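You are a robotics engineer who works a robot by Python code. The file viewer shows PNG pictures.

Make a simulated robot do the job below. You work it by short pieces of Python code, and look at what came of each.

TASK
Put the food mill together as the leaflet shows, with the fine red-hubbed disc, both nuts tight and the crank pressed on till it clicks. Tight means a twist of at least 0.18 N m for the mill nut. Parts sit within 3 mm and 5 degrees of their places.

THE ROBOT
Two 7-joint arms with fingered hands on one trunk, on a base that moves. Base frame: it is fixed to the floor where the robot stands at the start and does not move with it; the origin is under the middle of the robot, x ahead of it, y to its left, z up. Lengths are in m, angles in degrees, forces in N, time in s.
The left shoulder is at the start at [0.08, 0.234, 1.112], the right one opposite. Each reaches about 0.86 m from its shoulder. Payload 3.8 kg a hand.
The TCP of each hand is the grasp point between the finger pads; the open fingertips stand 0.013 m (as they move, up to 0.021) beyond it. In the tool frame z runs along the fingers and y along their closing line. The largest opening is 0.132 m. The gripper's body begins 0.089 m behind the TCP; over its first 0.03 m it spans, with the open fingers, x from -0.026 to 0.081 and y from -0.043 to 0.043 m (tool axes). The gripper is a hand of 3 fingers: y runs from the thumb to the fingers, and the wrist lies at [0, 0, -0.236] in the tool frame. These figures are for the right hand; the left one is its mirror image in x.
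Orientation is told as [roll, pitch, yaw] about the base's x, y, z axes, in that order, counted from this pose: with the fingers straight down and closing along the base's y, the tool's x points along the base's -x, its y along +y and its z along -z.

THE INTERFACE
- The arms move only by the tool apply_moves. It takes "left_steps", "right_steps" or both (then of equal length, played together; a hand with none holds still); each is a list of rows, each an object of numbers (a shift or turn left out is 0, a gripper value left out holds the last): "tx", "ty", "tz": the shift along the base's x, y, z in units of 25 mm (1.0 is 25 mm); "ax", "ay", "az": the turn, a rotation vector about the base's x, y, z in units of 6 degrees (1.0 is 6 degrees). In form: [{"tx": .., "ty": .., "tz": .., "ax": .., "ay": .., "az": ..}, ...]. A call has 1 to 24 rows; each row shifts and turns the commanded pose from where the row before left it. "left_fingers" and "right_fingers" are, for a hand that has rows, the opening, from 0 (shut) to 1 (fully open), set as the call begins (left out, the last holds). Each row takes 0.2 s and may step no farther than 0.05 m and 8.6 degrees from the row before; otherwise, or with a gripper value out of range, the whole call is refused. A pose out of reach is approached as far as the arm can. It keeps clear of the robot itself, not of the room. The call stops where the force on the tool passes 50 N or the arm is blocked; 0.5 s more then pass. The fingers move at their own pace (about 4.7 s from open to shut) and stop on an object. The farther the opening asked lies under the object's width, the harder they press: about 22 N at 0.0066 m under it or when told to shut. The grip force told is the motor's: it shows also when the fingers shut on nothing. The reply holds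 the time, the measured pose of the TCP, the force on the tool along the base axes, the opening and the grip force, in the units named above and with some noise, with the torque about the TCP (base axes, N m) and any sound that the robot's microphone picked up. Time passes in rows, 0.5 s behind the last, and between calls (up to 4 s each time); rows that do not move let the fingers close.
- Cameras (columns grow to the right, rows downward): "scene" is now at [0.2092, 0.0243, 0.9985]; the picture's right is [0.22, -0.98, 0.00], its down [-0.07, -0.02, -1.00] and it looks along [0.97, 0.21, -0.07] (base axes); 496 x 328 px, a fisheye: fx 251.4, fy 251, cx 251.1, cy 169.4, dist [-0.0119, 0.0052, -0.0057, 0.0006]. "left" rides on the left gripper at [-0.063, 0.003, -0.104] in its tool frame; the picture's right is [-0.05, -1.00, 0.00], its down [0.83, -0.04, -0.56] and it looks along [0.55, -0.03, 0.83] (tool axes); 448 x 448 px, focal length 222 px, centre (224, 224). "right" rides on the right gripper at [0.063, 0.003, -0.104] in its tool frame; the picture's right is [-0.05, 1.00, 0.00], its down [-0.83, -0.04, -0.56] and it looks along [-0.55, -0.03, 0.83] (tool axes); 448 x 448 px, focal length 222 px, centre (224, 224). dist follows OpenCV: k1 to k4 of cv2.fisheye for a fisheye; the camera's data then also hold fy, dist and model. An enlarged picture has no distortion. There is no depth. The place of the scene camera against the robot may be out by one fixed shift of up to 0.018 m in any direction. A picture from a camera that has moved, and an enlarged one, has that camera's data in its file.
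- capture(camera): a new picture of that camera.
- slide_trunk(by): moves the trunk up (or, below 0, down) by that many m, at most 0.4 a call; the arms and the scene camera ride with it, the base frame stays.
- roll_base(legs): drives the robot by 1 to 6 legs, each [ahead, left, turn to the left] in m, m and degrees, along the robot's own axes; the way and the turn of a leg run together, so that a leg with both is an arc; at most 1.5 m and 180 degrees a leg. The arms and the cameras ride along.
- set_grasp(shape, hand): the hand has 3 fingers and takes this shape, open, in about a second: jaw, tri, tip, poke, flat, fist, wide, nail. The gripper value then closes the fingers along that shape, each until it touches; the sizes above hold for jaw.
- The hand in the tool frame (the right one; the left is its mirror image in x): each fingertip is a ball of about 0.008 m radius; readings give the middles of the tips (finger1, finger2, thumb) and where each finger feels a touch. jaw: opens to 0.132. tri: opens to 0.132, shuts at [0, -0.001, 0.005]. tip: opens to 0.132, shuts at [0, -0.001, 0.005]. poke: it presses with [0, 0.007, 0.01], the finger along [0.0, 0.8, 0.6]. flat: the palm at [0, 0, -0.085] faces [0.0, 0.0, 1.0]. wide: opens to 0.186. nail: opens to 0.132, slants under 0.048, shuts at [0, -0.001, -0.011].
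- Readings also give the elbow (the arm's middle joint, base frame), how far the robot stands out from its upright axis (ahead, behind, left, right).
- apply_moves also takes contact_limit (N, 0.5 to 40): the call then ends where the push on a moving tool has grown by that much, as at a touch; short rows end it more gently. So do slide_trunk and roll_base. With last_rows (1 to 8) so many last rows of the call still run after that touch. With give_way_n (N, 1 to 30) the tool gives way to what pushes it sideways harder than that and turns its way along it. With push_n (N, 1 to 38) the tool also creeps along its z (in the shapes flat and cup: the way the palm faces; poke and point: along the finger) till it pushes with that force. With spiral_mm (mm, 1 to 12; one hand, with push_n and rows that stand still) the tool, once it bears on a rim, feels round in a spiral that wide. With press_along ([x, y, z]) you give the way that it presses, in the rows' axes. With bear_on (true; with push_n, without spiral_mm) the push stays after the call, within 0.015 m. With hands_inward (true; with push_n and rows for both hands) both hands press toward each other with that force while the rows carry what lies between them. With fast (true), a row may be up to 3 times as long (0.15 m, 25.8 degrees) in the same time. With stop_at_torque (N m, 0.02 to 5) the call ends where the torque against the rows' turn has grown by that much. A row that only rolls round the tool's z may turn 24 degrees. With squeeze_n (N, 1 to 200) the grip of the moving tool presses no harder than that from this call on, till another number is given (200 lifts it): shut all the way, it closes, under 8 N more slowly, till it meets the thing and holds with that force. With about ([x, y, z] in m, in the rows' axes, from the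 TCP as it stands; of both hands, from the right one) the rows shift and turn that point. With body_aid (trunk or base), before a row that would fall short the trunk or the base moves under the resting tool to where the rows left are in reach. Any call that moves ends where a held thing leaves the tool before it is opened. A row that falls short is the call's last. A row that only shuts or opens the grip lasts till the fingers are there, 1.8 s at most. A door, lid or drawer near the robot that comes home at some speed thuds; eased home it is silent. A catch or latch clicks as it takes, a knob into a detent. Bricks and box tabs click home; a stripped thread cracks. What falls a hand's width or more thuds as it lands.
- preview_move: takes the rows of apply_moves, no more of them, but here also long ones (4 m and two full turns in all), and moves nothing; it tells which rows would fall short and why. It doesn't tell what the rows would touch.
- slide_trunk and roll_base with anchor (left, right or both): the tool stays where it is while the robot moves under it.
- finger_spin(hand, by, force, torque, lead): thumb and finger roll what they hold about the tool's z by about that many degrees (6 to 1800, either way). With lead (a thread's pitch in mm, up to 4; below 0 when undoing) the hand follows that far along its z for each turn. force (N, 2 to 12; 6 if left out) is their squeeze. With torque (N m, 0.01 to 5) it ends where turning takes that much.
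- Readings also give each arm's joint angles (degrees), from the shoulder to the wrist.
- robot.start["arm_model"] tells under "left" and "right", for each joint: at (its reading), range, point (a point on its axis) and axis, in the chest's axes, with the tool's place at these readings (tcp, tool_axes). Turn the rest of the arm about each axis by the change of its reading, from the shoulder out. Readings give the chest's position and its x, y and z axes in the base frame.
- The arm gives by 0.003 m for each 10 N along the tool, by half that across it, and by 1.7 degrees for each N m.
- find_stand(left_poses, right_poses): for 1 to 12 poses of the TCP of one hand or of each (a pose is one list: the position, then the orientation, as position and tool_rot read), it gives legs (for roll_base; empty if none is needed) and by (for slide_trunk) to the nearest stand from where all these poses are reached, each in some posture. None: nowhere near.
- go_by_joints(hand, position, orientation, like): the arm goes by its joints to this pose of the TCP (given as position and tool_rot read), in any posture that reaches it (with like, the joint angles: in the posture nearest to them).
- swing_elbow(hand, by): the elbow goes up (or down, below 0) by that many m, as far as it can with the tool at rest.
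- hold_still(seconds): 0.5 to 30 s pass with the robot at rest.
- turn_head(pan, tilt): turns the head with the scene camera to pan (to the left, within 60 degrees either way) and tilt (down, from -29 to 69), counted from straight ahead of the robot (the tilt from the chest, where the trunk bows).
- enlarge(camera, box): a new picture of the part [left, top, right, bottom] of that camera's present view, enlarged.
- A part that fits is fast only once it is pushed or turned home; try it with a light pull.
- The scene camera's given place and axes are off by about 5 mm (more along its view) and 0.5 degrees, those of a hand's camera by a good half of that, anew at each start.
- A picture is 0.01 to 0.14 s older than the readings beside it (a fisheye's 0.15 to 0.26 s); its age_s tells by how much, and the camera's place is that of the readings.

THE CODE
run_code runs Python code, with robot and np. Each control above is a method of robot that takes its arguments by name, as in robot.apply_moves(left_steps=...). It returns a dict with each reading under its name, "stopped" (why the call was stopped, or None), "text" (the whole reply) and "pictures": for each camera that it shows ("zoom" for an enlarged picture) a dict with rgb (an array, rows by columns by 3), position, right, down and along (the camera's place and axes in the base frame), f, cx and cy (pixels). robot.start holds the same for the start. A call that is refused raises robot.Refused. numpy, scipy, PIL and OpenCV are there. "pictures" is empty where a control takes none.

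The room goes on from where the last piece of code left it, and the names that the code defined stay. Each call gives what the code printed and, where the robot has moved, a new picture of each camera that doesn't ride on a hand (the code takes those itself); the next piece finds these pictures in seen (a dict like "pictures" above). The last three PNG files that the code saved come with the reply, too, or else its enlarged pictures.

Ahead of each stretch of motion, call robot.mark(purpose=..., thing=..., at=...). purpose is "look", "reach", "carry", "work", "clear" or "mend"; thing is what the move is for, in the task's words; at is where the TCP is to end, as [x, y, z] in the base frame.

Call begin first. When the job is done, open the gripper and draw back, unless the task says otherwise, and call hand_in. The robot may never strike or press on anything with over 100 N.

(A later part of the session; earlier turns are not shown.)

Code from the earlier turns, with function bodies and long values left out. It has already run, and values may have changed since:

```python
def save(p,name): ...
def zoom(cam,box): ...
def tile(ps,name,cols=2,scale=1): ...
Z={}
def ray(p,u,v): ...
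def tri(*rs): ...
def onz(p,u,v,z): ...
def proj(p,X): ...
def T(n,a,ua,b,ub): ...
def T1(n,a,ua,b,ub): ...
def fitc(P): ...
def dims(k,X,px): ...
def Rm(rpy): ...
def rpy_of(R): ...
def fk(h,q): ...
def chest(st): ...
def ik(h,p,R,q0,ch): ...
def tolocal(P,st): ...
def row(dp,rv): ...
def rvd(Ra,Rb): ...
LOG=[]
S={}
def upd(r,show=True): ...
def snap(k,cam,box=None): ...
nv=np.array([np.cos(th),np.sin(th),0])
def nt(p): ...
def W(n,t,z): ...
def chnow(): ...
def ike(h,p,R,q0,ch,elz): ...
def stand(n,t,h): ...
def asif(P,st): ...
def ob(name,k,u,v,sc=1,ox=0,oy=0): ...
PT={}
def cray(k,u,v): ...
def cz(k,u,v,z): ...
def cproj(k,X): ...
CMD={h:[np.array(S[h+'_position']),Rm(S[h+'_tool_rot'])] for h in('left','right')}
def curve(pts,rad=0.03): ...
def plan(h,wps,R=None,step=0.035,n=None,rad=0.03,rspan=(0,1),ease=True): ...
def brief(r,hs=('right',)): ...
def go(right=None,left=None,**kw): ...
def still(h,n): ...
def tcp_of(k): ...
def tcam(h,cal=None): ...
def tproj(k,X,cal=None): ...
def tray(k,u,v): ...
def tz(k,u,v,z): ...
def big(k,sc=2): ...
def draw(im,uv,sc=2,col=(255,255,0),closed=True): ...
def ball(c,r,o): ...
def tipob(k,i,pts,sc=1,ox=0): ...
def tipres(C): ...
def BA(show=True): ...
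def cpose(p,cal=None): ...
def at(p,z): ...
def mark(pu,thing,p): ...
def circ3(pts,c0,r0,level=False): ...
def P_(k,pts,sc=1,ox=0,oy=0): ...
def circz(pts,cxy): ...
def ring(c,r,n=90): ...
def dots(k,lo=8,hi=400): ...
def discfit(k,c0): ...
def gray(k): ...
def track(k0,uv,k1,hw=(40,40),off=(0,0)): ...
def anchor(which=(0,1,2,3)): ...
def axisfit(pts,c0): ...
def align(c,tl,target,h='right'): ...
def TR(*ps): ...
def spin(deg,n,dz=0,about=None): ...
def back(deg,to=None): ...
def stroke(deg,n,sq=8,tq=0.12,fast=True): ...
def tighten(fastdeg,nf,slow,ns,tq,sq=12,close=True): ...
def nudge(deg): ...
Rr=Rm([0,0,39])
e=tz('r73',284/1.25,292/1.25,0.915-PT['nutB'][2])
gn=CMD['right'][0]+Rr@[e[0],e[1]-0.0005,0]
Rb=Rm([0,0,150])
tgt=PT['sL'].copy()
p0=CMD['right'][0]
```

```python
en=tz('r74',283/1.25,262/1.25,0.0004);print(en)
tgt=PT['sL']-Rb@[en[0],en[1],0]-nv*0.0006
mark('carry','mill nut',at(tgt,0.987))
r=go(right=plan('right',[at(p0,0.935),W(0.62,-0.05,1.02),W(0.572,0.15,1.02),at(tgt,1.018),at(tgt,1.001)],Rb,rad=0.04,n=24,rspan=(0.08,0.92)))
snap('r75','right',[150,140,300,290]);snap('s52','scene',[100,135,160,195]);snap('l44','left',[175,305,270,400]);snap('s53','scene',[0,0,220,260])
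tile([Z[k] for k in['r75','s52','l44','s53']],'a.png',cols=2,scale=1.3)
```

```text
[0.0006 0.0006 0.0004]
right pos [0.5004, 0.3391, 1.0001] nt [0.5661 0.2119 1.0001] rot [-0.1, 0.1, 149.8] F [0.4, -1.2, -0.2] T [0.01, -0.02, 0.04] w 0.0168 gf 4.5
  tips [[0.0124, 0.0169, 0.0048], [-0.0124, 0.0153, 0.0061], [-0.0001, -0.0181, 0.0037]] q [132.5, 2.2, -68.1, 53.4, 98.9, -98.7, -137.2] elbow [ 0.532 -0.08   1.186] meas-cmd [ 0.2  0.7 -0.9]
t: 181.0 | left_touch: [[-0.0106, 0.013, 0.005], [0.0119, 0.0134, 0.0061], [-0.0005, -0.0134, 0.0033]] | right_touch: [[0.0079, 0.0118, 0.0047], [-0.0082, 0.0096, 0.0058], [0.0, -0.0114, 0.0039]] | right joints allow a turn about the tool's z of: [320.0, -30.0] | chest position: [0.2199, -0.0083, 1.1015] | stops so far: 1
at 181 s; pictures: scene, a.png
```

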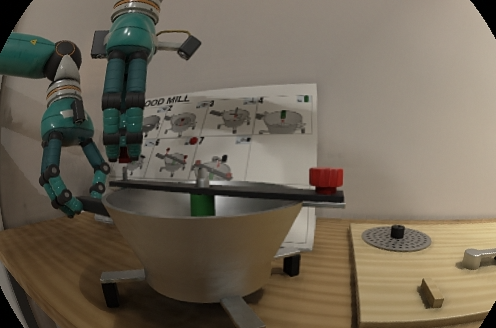

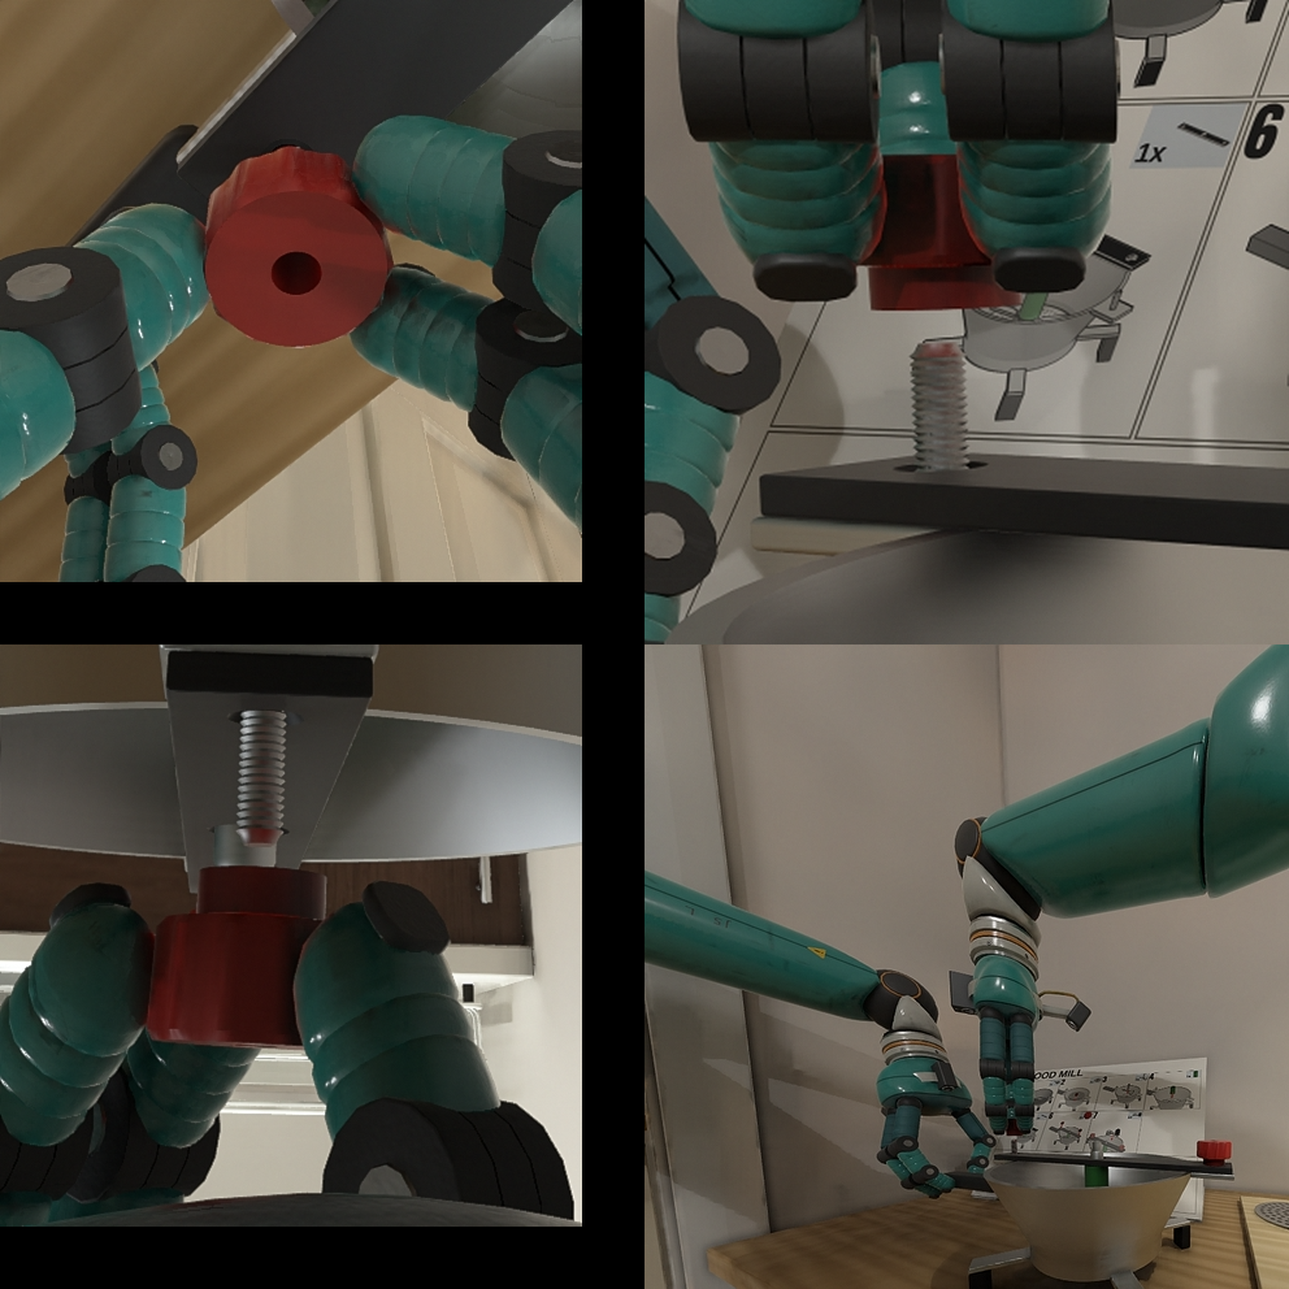

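```python
st_=TR(P_('s52',[(937,343)],1.3,644.8),P_('l44',[(259,844)],1.3,0,644.8))
nb=TR(P_('s52',[(945,309)],1.3,644.8),P_('l44',[(263,871)],1.3,0,644.8))
d=nb[0]-st_[0];print(st_,nb,nt(d)*1000)
g=CMD['right'][0]-d*[1,1,0];z0=CMD['right'][0][2]-d[2];print('level with tip at',z0)
r=go(right=plan('right',[at(g,z0+0.0015),at(g,z0-0.0108)],n=10,ease=False,rad=0.001),contact_limit=1.5)
snap('r76','right',[150,140,300,290]);snap('s54','scene',[100,145,160,205]);snap('l45','left',[175,295,270,390])
tile([Z[k] for k in['r76','s54','l45']],'a.png',cols=3,scale=1.25)
```

```text
(array([0.5007, 0.3377, 0.9787]), [0.4, 0.4]) (array([0.5015, 0.3375, 0.9823]), [0.1, 0.1]) [ 0.7462 -0.4576  3.5522]
level with tip at 0.9974477601758232
right pos [0.5, 0.3403, 0.986] nt [0.566  0.2132 0.986 ] rot [-0.1, 0.0, 149.7] F [-0.9, -0.3, 0.1] T [-0.01, -0.01, -0.03] w 0.0181 gf 5.0
  tips [[0.0124, 0.0169, 0.0048], [-0.0121, 0.0162, 0.0046], [-0.0001, -0.0181, 0.0037]] q [131.5, 2.4, -70.5, 54.5, 99.7, -96.3, -136.8] elbow [ 0.528 -0.082  1.184] meas-cmd [0. 0. 0.]
t: 183.8 | left_touch: [[-0.0117, 0.0128, 0.0044], [0.0111, 0.013, 0.0054], [-0.0001, -0.0127, 0.0038]] | right_touch: [[0.0083, 0.0113, 0.005], [-0.008, 0.0101, 0.0049], [0.0002, -0.011, 0.0037]] | right joints allow a turn about the tool's z of: [330.0, -30.0] | chest position: [0.2202, -0.0092, 1.1034] | stops so far: 1 | stopped in row 10 (right hand): the force on the tool changed by as much as was asked; the commanded pose now lies on the row's line, as far along as the tool got
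at 184 s; pictures: scene, a.png
```

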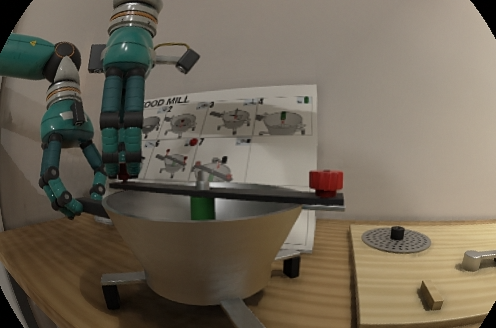

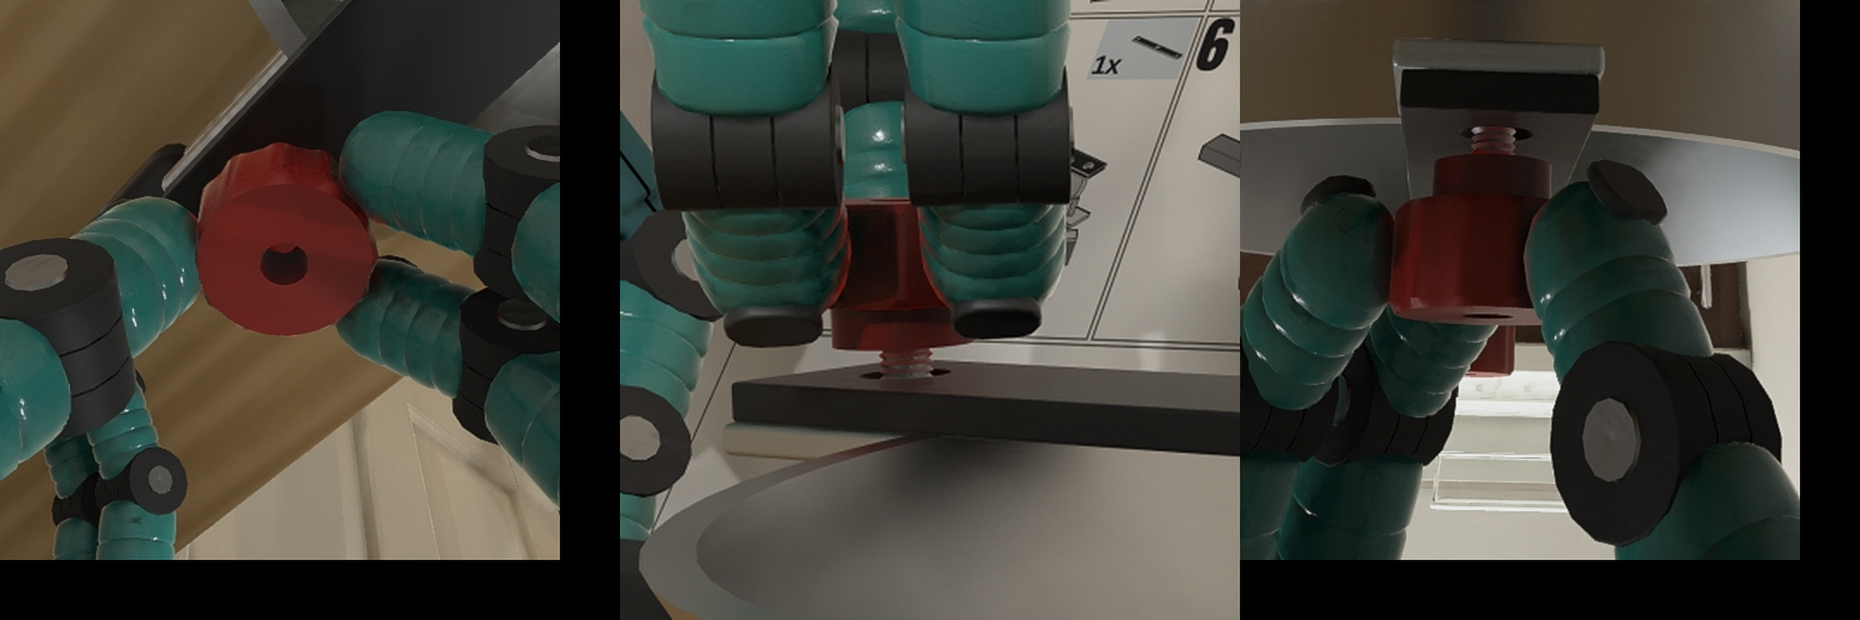

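```python
CMD['right']=[at(g,0.987),Rb]
en=tz('r76',284/1.25,264/1.25,0.0004);off=Rb@[en[0],en[1],0];AX=CMD['right'][0]+off;print(en,'axis',AX)
mark('work','mill nut',at(AX,0.982))
r=go(right=spin(-300,22,-0.0011,off),about=[float(x) for x in off],fast=True,stop_at_torque=0.12)
print(S['left_force'],S['left_position'])
snap('r77','right',[150,140,300,290]);snap('s55','scene',[100,145,160,205]);snap('l46','left',[175,295,270,390])
tile([Z[k] for k in['r77','s55','l46']],'a.png',cols=3,scale=1.25)
```

```text
[0.0003 0.0007 0.0004] axis [0.4993 0.3379 0.987 ]
right pos [0.499, 0.3389, 0.9845] nt [0.5647 0.2121 0.9845] rot [-0.2, -0.1, -150.5] F [-1.7, 1.0, 1.9] T [0.01, 0.02, 0.02] w 0.019 gf 4.3
  tips [[0.0118, 0.0159, 0.0049], [-0.0121, 0.0162, 0.0046], [0.0005, -0.0192, 0.0044]] q [141.1, 4.5, -89.2, 55.4, 120.1, -85.2, 159.8] elbow [ 0.517 -0.083  1.228] meas-cmd [ 0.3  0.6 -1.4]
t: 188.5 | left_touch: [[-0.0117, 0.0134, 0.0039], [0.0125, 0.0135, 0.005], [0.0001, -0.0129, 0.0039]] | right_touch: [[0.0079, 0.0115, 0.0042], [-0.0074, 0.0107, 0.0049], [0.0002, -0.0123, 0.0045]] | right joints allow a turn about the tool's z of: [30.0, -330.0] | chest position: [0.2197, -0.0088, 1.1033] | stops so far: 1
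[1.5, -0.1, -1.2] [0.4782, 0.4288, 0.931]
at 189 s; pictures: scene, a.png
```

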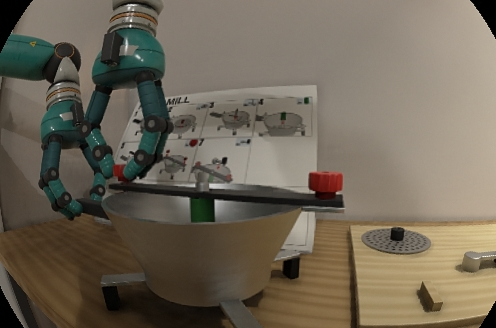

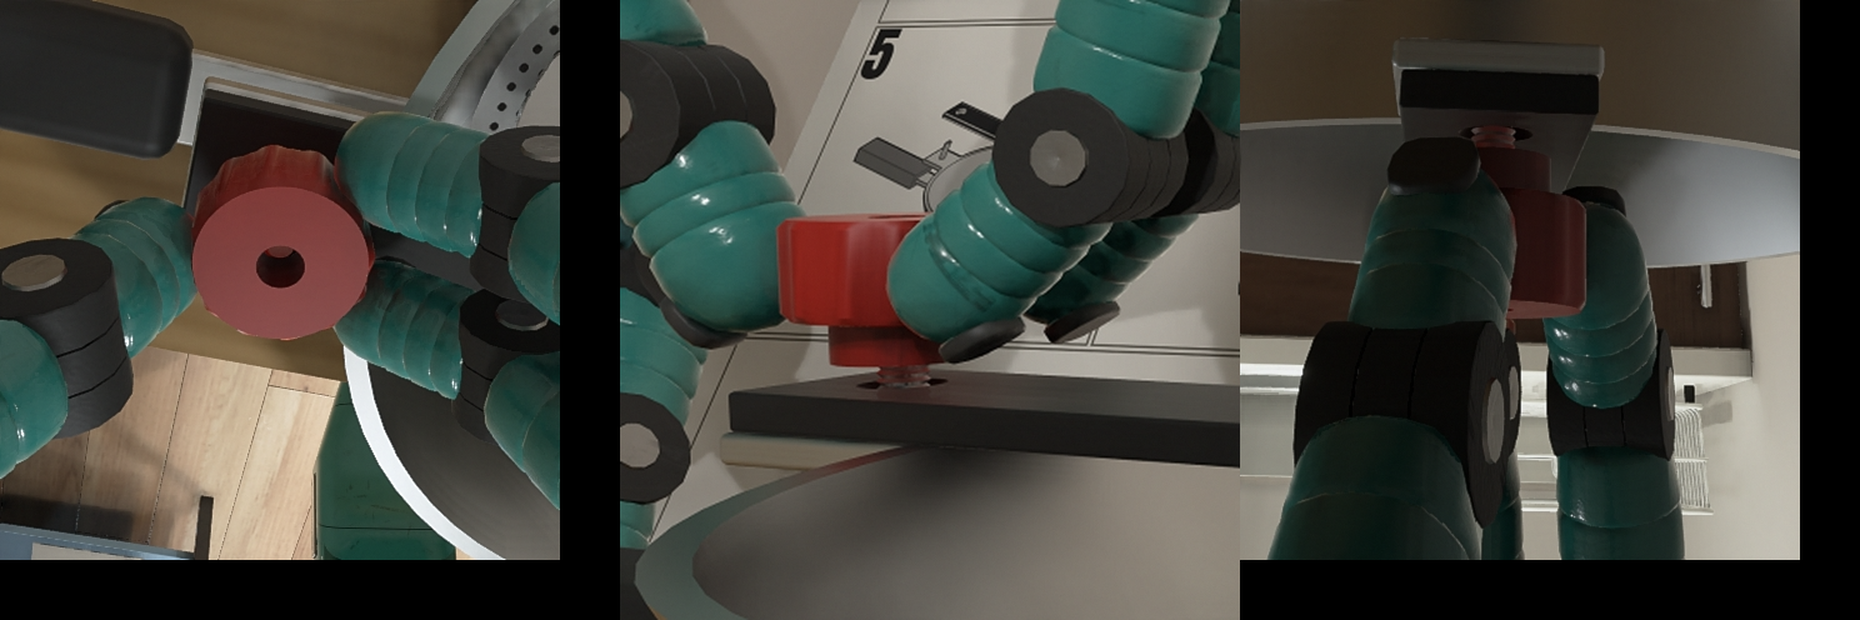

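```python
en=tz('r77',280/1.25,266/1.25,0.0004);AX2=CMD['right'][0]+CMD['right'][1]@[en[0],en[1],0];print(en,AX2)
to=at((AX+AX2)/2,0.986)
def q(f,*a,**k):
    import io,contextlib
    with contextlib.redirect_stdout(io.StringIO()): r=f(*a,**k)
    print('t',S['t'],'yaw',S['right_tool_rot'][2],'z',S['right_position'][2],'F',S['right_force'],'T',S['right_wrist_torque'],'gf',S['right_finger_force'],'L',S['left_force'],r['stopped'],[l for l in r['text'].split('\n') if 'sound' in l or 'heard' in l]);return r
for i in range(3):
    r=q(back,300,to if i==0 else None)
    if r['stopped']: break
    r=q(stroke,300,16,tq=0.1)
    if r['stopped'] or S['right_wrist_torque'][2]>0.08: break
snap('r78','right',[150,140,300,290]);snap('s56','scene',[100,155,150,205]);snap('l47','left',[175,295,270,390])
tile([Z[k] for k in['r78','s56','l47']],'a.png',cols=3,scale=1.25)
```

```text
[0.     0.0001 0.0004] [0.4988 0.3382 0.9859]
t 192.7 yaw 149.8 z 0.9839 F [0.6, 0.7, -0.1] T [-0.02, 0.0, 0.01] gf 0.1 L [-0.3, 1.4, 0.0] None []
t 197.6 yaw -150.4 z 0.9818 F [0.9, -0.6, 1.0] T [-0.05, 0.02, 0.01] gf 5.7 L [0.3, -0.2, 0.4] None []
t 201.6 yaw 149.9 z 0.9818 F [-0.5, 0.0, -0.8] T [-0.02, 0.0, -0.01] gf 0.0 L [-1.4, 1.4, 0.3] None []
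t 206.3 yaw -150.6 z 0.981 F [0.1, -0.4, 3.4] T [-0.01, -0.01, 0.01] gf 6.8 L [-1.6, 0.8, 1.2] None []
t 210.4 yaw 150.2 z 0.9807 F [0.3, -0.8, 0.4] T [0.0, -0.04, 0.01] gf 0.0 L [-0.6, 0.6, -0.4] None []
t 215.1 yaw -150.5 z 0.98 F [0.5, -0.3, 0.4] T [-0.06, -0.02, 0.0] gf 9.1 L [-0.3, 0.2, 0.2] None []
at 215 s; pictures: scene, a.png
```

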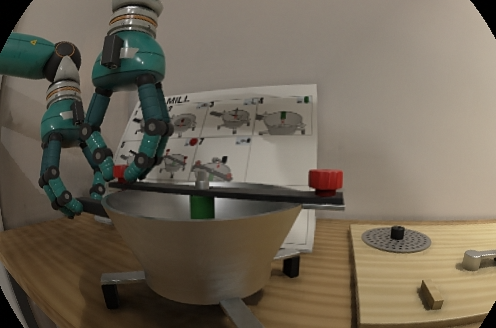

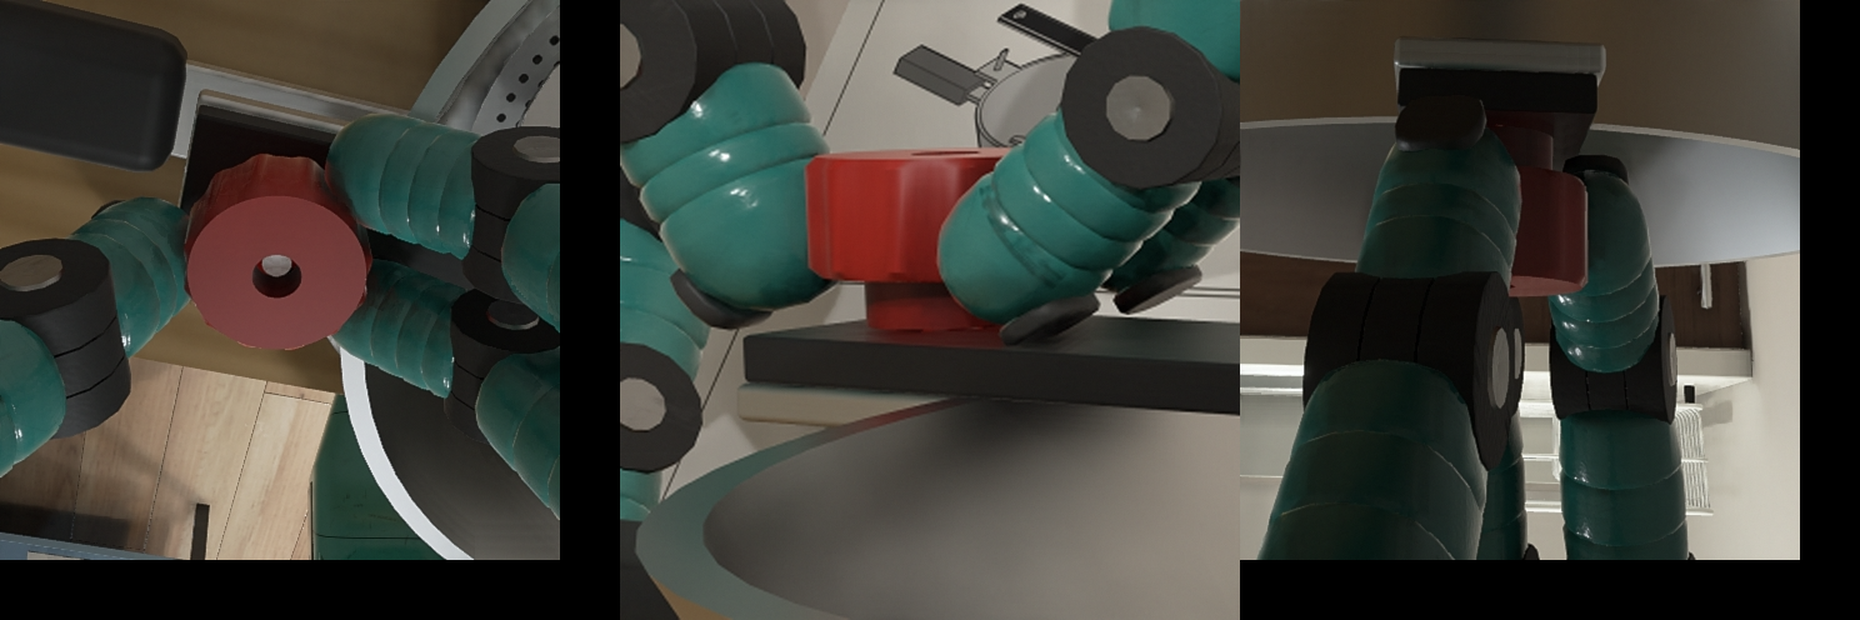

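```python
print(tz('r78',277/1.25,276/1.25,-0.0015))
r=q(back,280,CMD['right'][0]+[0,0,0.0022])
snap('r79','right',[150,140,300,290])
if not r['stopped']: r=q(stroke,230,14,tq=0.1)
snap('r80','right',[150,140,300,290])
if not r['stopped'] and S['right_wrist_torque'][2]<0.08:
    r=q(back,230)
    snap('r81','right',[150,140,300,290])
    if not r['stopped']: r=tighten(0,0,138,23,0.18)
snap('r82','right',[150,140,300,290]);snap('s57','scene',[100,155,150,205]);snap('l48','left',[175,295,270,390])
tile([Z[k] for k in['r79','r80','r82','s57','l48']],'a.png',cols=3,scale=1.2)
```

```text
[-0.0004 -0.0003 -0.0015]
t 219.1 yaw 129.9 z 0.9818 F [0.2, 0.6, -0.1] T [0.02, -0.02, 0.01] gf 0.1 L [-1.5, 0.6, -0.3] None []
t 223.9 yaw -100.0 z 0.9792 F [0.7, 0.2, 0.0] T [0.0, 0.01, 0.02] gf 8.0 L [-0.9, 0.2, 0.6] None []
t 228.1 yaw 129.8 z 0.9797 F [-0.2, 0.9, 0.0] T [0.01, 0.03, 0.0] gf 0.0 L [-0.4, 1.2, -0.2] None []
right pos [0.4984, 0.3394, 0.9802] nt [0.5642 0.2127 0.9802] rot [0.1, 0.3, 28.2] F [-1.6, -1.3, 0.2] T [0.02, -0.03, 0.13] w 0.0168 gf 12.2
  tips [[0.0118, 0.012, 0.0048], [-0.0121, 0.0145, 0.0064], [-0.0007, -0.0186, 0.0044]] q [132.6, 3.2, -74.4, 55.4, 103.7, -93.6, -15.4] elbow [ 0.531 -0.085  1.19 ] meas-cmd [0. 0. 0.]
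t: 235.1 | left_touch: [[-0.0109, 0.0129, 0.004], [0.0123, 0.0133, 0.0055], [-0.0002, -0.0128, 0.0041]] | right_touch: [[0.0074, 0.0088, 0.0047], [-0.0093, 0.0099, 0.0056], [0.0, -0.0126, 0.0041]] | right joints allow a turn about the tool's z of: [190.0, -150.0] | chest position: [0.2196, -0.0083, 1.1045] | stops so far: 1 | stopped in row 19 (right hand): the torque grew by the amount asked; the commanded pose is now the measured one
left F [1.6, 0.8, 0.1] [0.01, -0.03, -0.02]
at 235 s; pictures: scene, a.png
```

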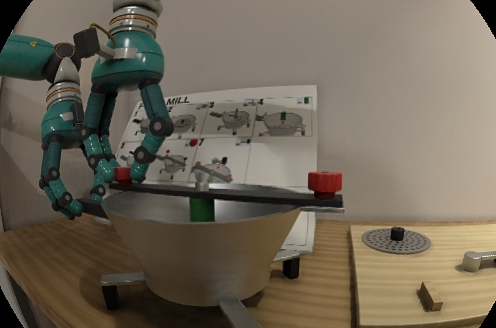

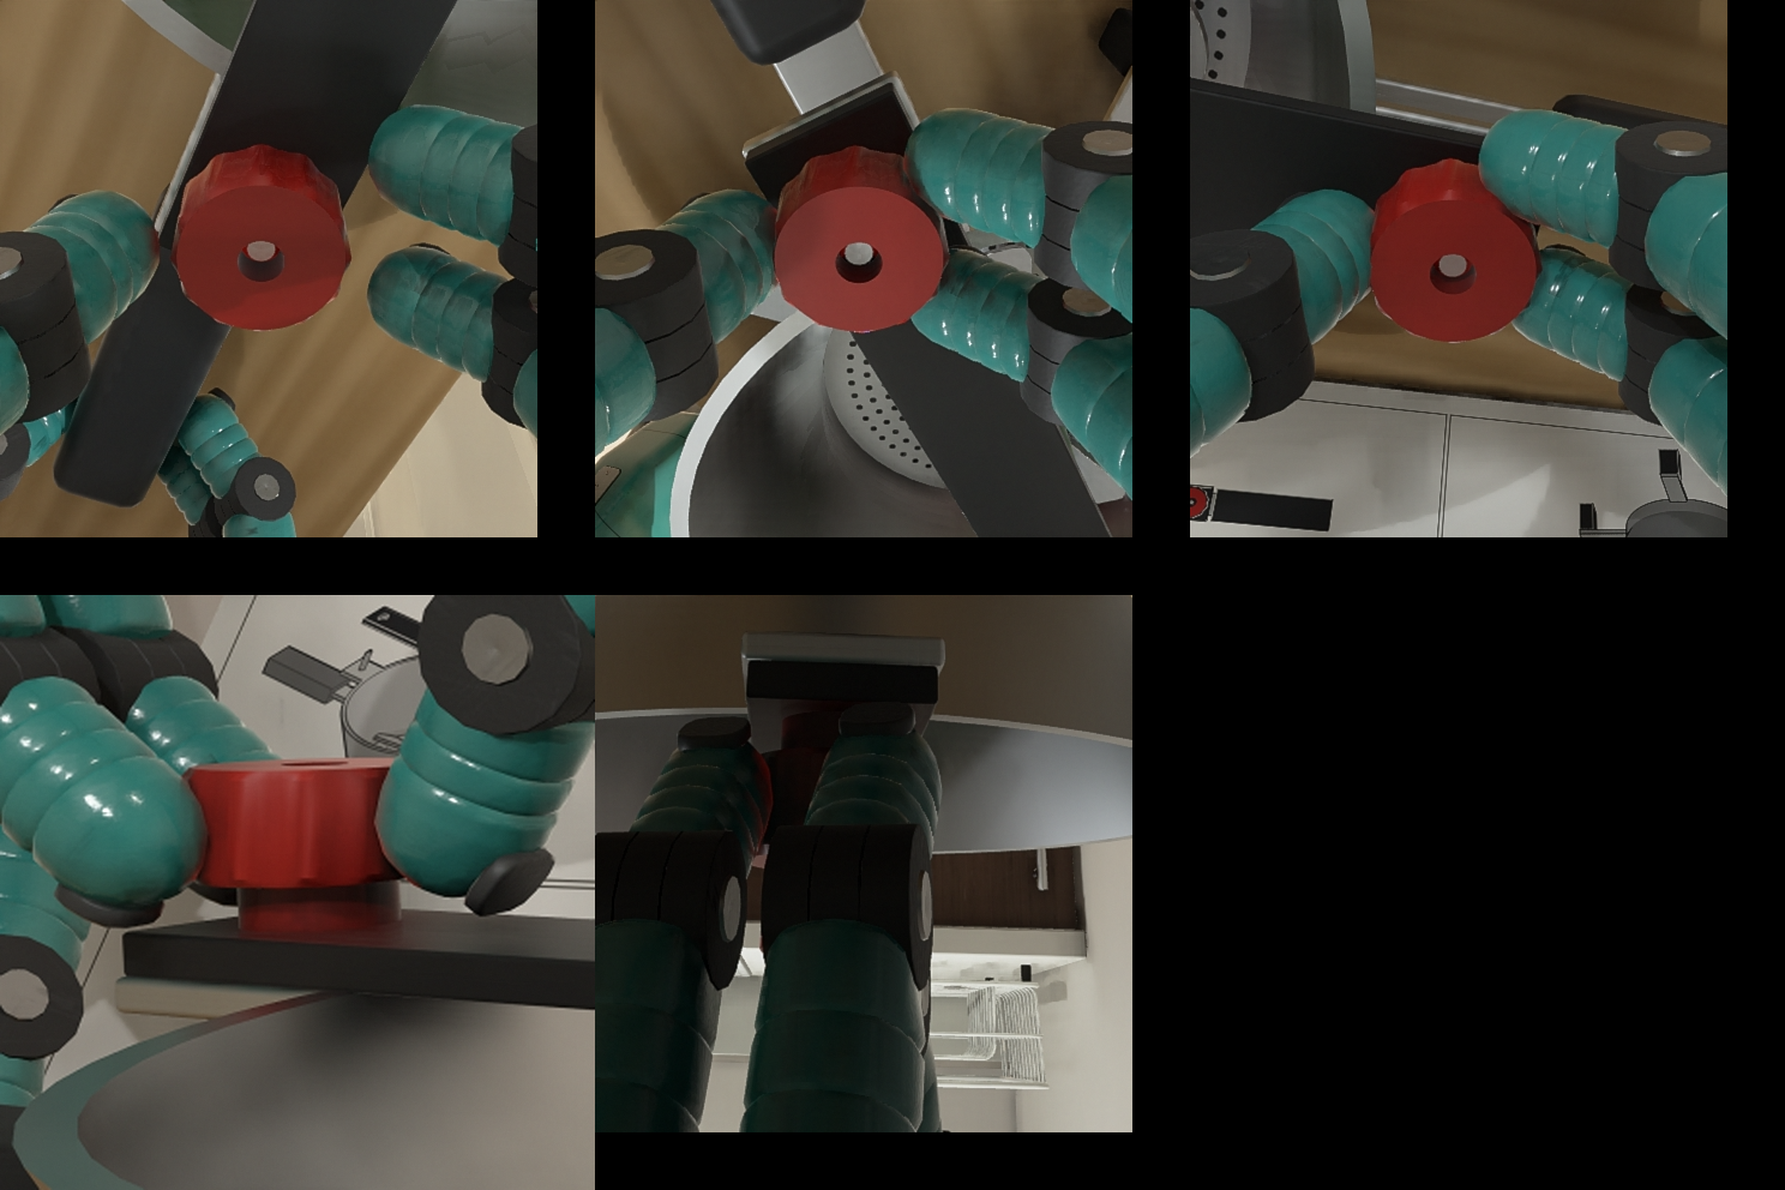

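```python
CMD['right'][0]=np.array([0.4984,0.3386,0.9803])
for dg in (6,4,3,3):
    if nudge(dg)>=0.25: break
print(S['right_touch'])
snap('r83','right',[150,140,300,290]);snap('s58','scene',[100,155,150,205])
tile([Z[k] for k in['r82','r83','s57','s58']],'a.png',cols=2,scale=1.2)
```

```text
yaw 22.2 T [0.01, -0.02, 0.21] F [-1.1, 0.0, 0.7] gf 12.0 L [1.0, 0.5, -0.2] [-0.03, 0.0, 0.01] None []
yaw 18.6 T [0.04, 0.02, 0.25] F [-2.2, -2.4, 1.0] gf 11.5 L [1.0, 1.2, 0.6] [0.01, -0.01, -0.03] None []
[[0.0072, 0.0078, 0.0054], [-0.009, 0.0107, 0.0056], [0.0001, -0.0136, 0.0045]]
at 236 s; pictures: scene, a.png
```

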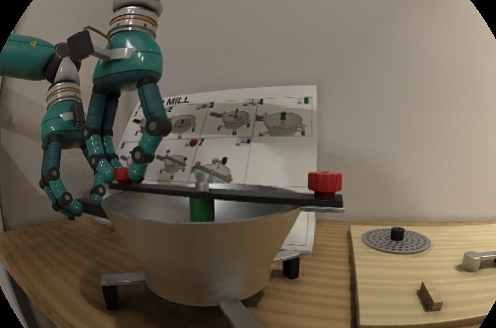

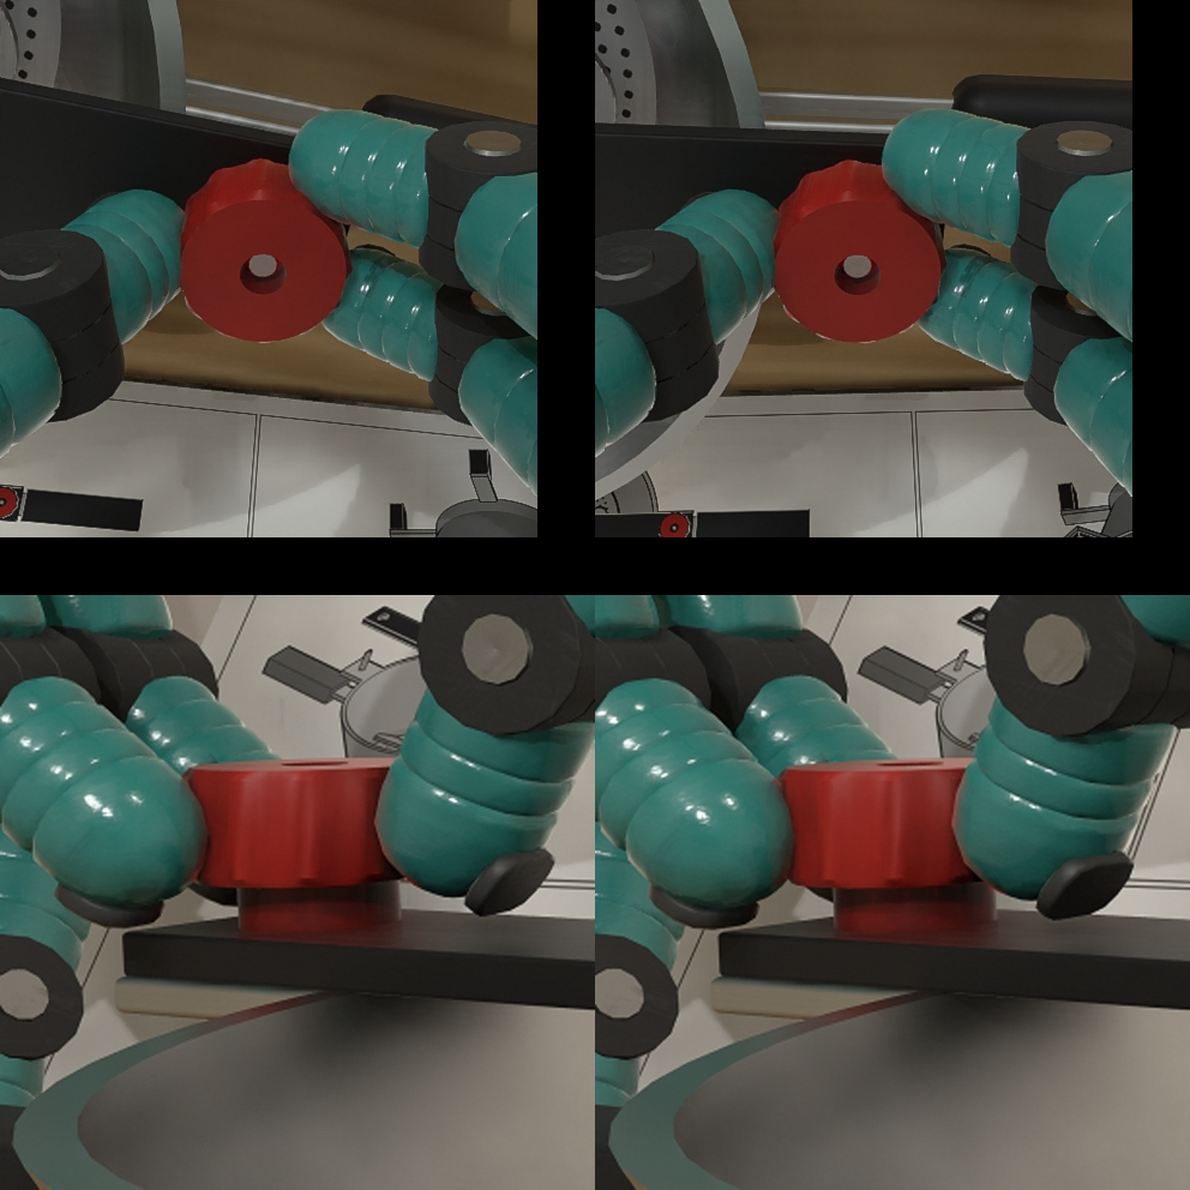

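```python
nudge(3)
p0=CMD['right'][0].copy()
mark('clear','mill nut',at(p0,1.025))
r=q(go,right=still('right',1),right_fingers=0.27)
snap('s59','scene',[100,155,150,205])
Rr=Rm([0,0,94]);gc=PT['crank']-Rr[:,1]*0.0012
mark('reach','crank',at(gc,0.886))
r=go(right=plan('right',[at(p0,1.03),W(0.60,-0.06,1.025),at(gc,0.98),at(gc,0.918)],Rr,step=0.04,rad=0.025,rspan=(0.12,0.85)))
snap('r84','right');snap('r85','right',[150,110,300,260]);snap('s60','scene',[100,155,150,205]);snap('s61','scene',[175,155,240,220]);snap('l49','left',[175,295,270,390]);snap('s62','scene',[445,210,496,290])
tile([Z[k] for k in['r84','r85','s62','s60','s61','l49']],'a.png',cols=3,scale=1.2)
```

```text
yaw 15.6 T [-0.01, 0.02, 0.17] F [-3.5, 0.6, 0.5] gf 12.3 L [2.1, 0.9, 0.3] [0.05, 0.0, 0.01] None []
t 237.8 yaw 15.0 z 0.9807 F [-0.6, -0.2, 0.0] T [0.04, 0.01, -0.02] gf 0.0 L [0.9, -0.4, -0.3] None []
right pos [0.6601, -0.0198, 0.9188] nt [ 0.6369 -0.1745  0.9188] rot [0.1, 0.5, 93.9] F [-0.1, 0.1, -0.6] T [0.01, 0.0, 0.03] w 0.0372 gf 0.0
  tips [[0.0123, 0.0265, 0.0058], [-0.0128, 0.0257, 0.0052], [-0.0003, -0.0271, 0.0041]] q [99.7, 68.5, -62.9, 117.9, 96.0, -94.2, -89.6] elbow [ 0.559 -0.462  1.132] meas-cmd [-1.1  1.5  0.8]
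t: 242.0 | left_touch: [[-0.012, 0.0134, 0.0032], [0.0122, 0.0123, 0.0045], [-0.0005, -0.0123, 0.0043]] | right joints allow a turn about the tool's z of: [260.0, -80.0] | chest position: [0.2188, -0.0085, 1.1051] | stops so far: 1
at 242 s; pictures: scene, a.png
```

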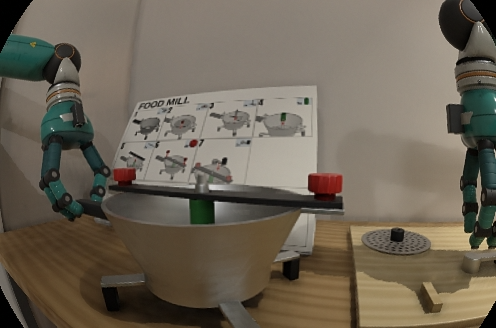

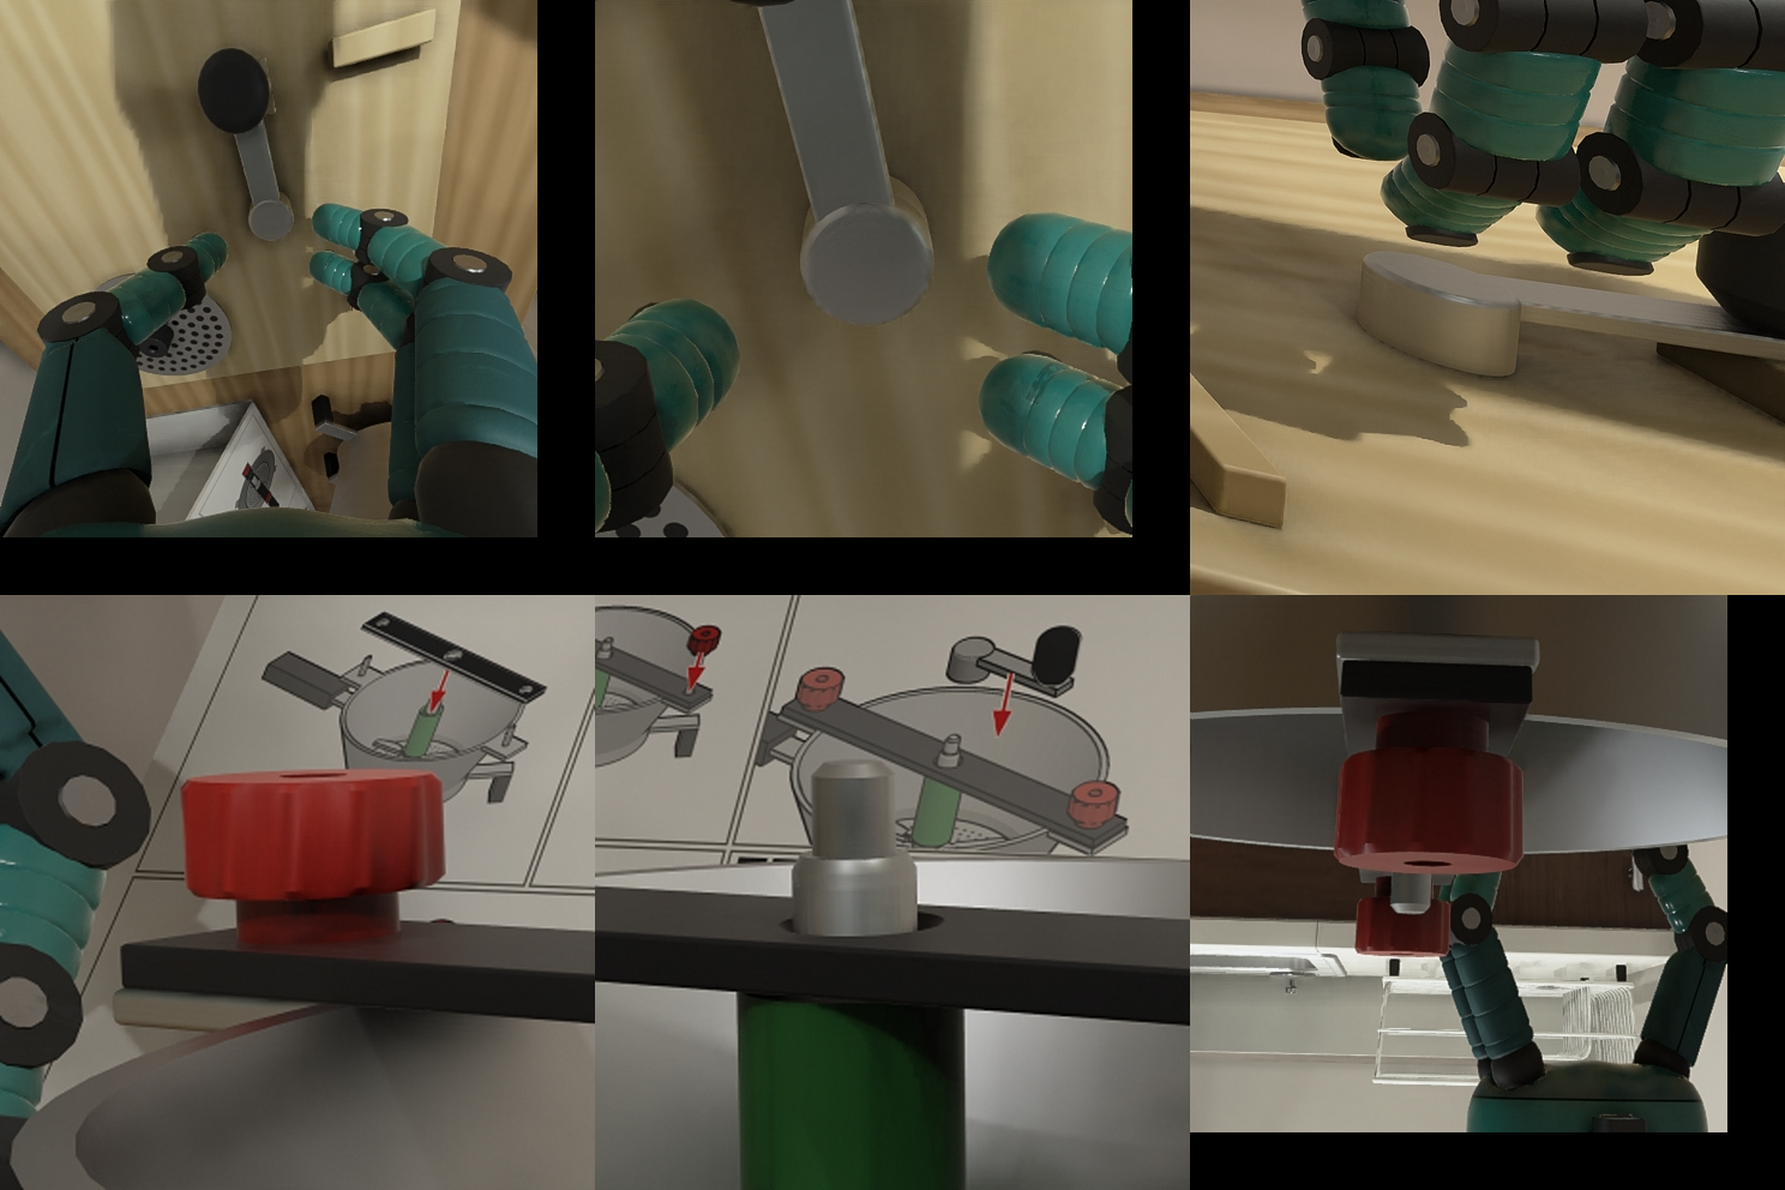

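```python
print([k for k in S if k not in robot.start])
print([k for k in LOG[-3] if k not in LOG[-4]])
for l in LOG[-6:-1]: print(l['t'],l['right_tool_rot'],l['right_wrist_torque'],l['right_force'],l['right_touch'],l['right_fingertips'],l['chest position'])
tile([np.asarray(Z[k]['rgb'])[110:340,100:420] for k in['s57','s58','s59','s60']],'a.png',cols=2,scale=2.4)
```

```text
['stops so far', 'stopped in leg 1', "left joints allow a turn about the tool's z of", "right joints allow a turn about the tool's z of", 'left_mean force', 'right_mean force', 'right_touch', 'stopped in row 5 (right hand)', 'stopped in row 6 (right hand)', 'stopped in row 10 (right hand)', 'stopped in row 16 (right hand)', 'stopped in row 12 (right hand)', 'stopped in row 4 (right hand)', 'left_touch', 'stopped in row 11 (right hand)', 'stopped in row 19 (right hand)']
[]
235.1 [0.1, 0.3, 28.2] [0.02, -0.03, 0.13] [-1.6, -1.3, 0.2] [[0.0074, 0.0088, 0.0047], [-0.0093, 0.0099, 0.0056], [0.0, -0.0126, 0.0041]] [[0.0118, 0.012, 0.0048], [-0.0121, 0.0145, 0.0064], [-0.0007, -0.0186, 0.0044]] [0.2196, -0.0083, 1.1045]
235.6 [0.3, 0.3, 22.2] [0.01, -0.02, 0.21] [-1.1, 0.0, 0.7] [[0.0074, 0.0082, 0.0049], [-0.0088, 0.0098, 0.0066], [0.0009, -0.0132, 0.004]] [[0.0118, 0.012, 0.0048], [-0.0121, 0.0145, 0.0064], [-0.0007, -0.0186, 0.0044]] [0.2196, -0.0083, 1.1045]
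236.1 [0.3, 0.3, 18.6] [0.04, 0.02, 0.25] [-2.2, -2.4, 1.0] [[0.0072, 0.0078, 0.0054], [-0.009, 0.0107, 0.0056], [0.0001, -0.0136, 0.0045]] [[0.0118, 0.012, 0.0048], [-0.0121, 0.0145, 0.0064], [-0.0007, -0.0186, 0.0044]] [0.2195, -0.0084, 1.1045]
236.6 [0.4, 0.4, 15.6] [-0.01, 0.02, 0.17] [-3.5, 0.6, 0.5] [[0.0066, 0.0079, 0.0052], [-0.0088, 0.0113, 0.0064], [0.0003, -0.0124, 0.0035]] [[0.0118, 0.012, 0.0048], [-0.0124, 0.016, 0.0065], [-0.0007, -0.0186, 0.0044]] [0.2195, -0.0081, 1.1045]
237.8 [0.3, 0.3, 15.0] [0.04, 0.01, -0.02] [-0.6, -0.2, 0.0] [[0.0066, 0.0079, 0.0052], [-0.0088, 0.0113, 0.0064], [0.0003, -0.0124, 0.0035]] [[0.0123, 0.0265, 0.0058], [-0.0128, 0.0257, 0.0052], [-0.0003, -0.0271, 0.0041]] [0.2197, -0.0082, 1.1045]
at 242 s; pictures: a.png
```

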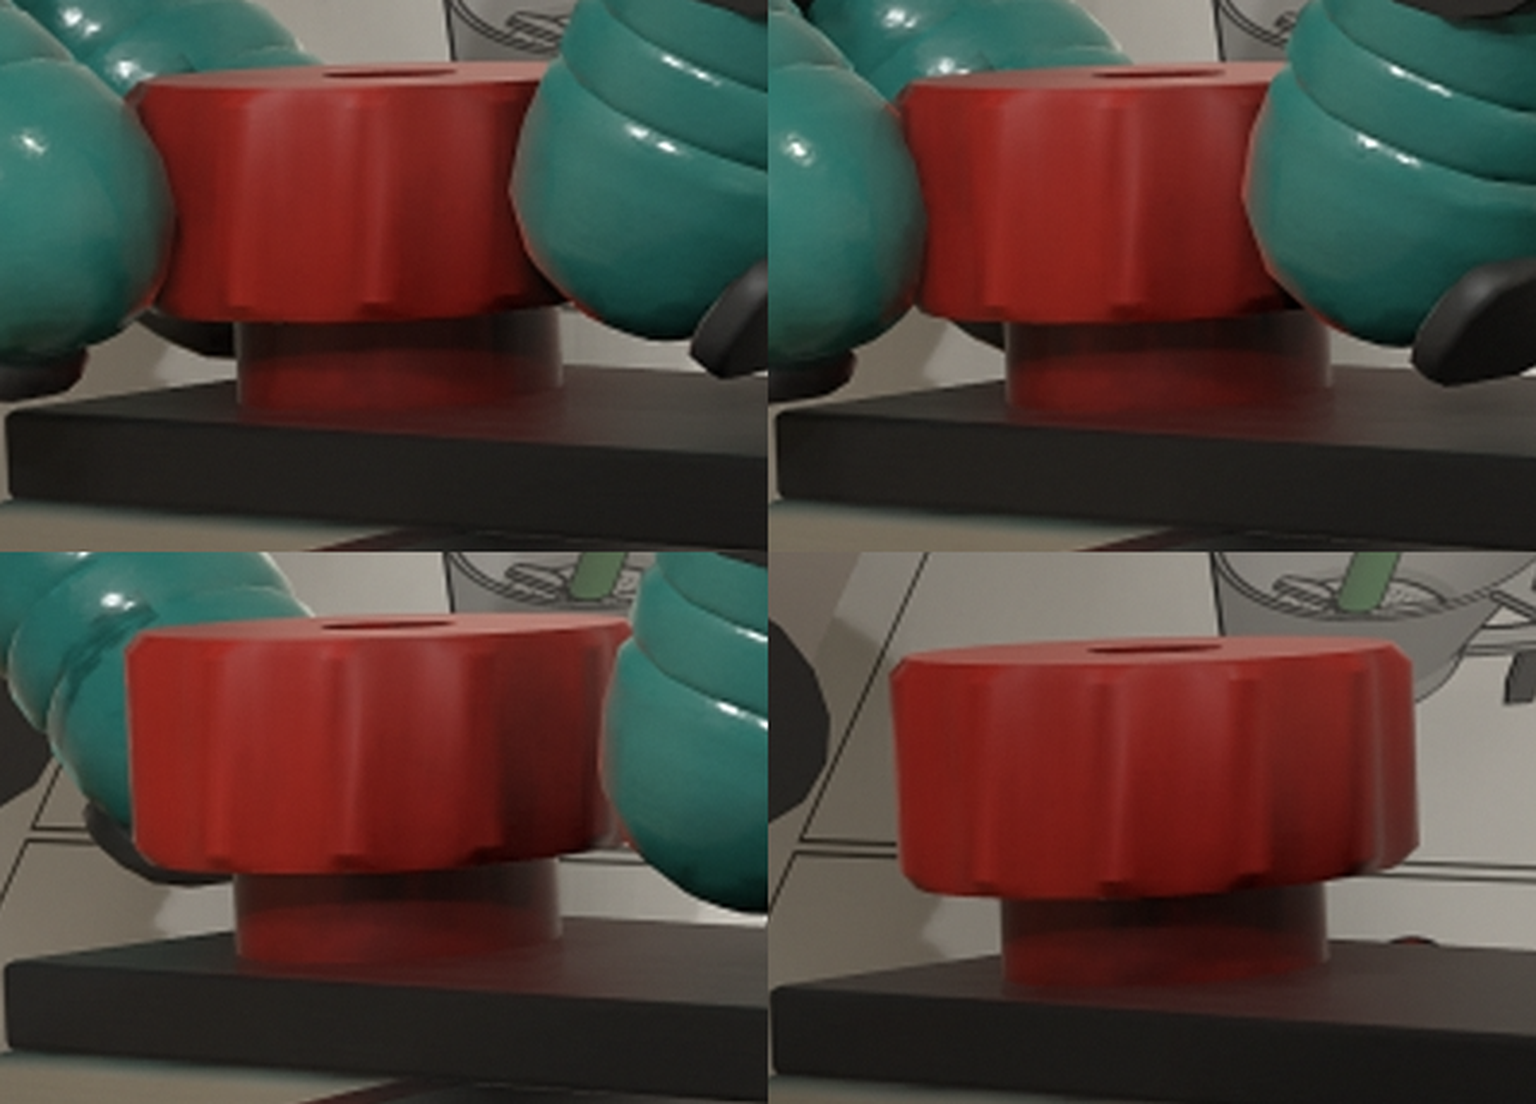

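```python
ec=tz('r85',(866.5-595.2)/1.2,264/1.2,0.918-PT['crank'][2]);crank_cmd=CMD['right'][0]+Rr@[ec[0],ec[1],0];print(ec,crank_cmd,PT['crank'])
drift=np.array([-0.0005,0.0008,0.0004])
Rb=Rm([0,0,94]);tgt=np.array([0.4997,0.3385,0.9825])
mark('mend','mill nut',tgt)
p0=CMD['right'][0]
r=go(right=plan('right',[at(p0,0.98),W(0.60,-0.06,1.025),at(tgt,1.025),at(tgt,1.0)],Rb,step=0.042,rad=0.025))
snap('r86','right',[150,140,300,290]);snap('s63','scene',[90,125,160,195]);tile([Z['r86'],Z['s63']],'a.png',scale=1.25)
```

```text
[0.0017 0.0009 0.0316] [ 0.6605 -0.0231  0.918 ] [ 0.66   -0.0214  0.8864]
right pos [0.5004, 0.3376, 1.0016] nt [0.5658 0.2105 1.0016] rot [0.3, 0.3, 93.8] F [0.0, 0.0, 0.4] T [-0.01, 0.02, 0.0] w 0.0372 gf 0.1
  tips [[0.0123, 0.0265, 0.0058], [-0.0128, 0.0257, 0.0052], [-0.0003, -0.0271, 0.0041]] q [133.3, 2.6, -70.5, 53.2, 101.7, -97.5, -81.8] elbow [ 0.527 -0.081  1.192] meas-cmd [ 0.7 -0.9  1.6]
t: 245.5 | left_touch: [[-0.0115, 0.0132, 0.0037], [0.0127, 0.0135, 0.0052], [-0.0003, -0.0133, 0.0038]] | right joints allow a turn about the tool's z of: [260.0, -90.0] | chest position: [0.2184, -0.0089, 1.1037] | stops so far: 1
at 245 s; pictures: scene, a.png
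```

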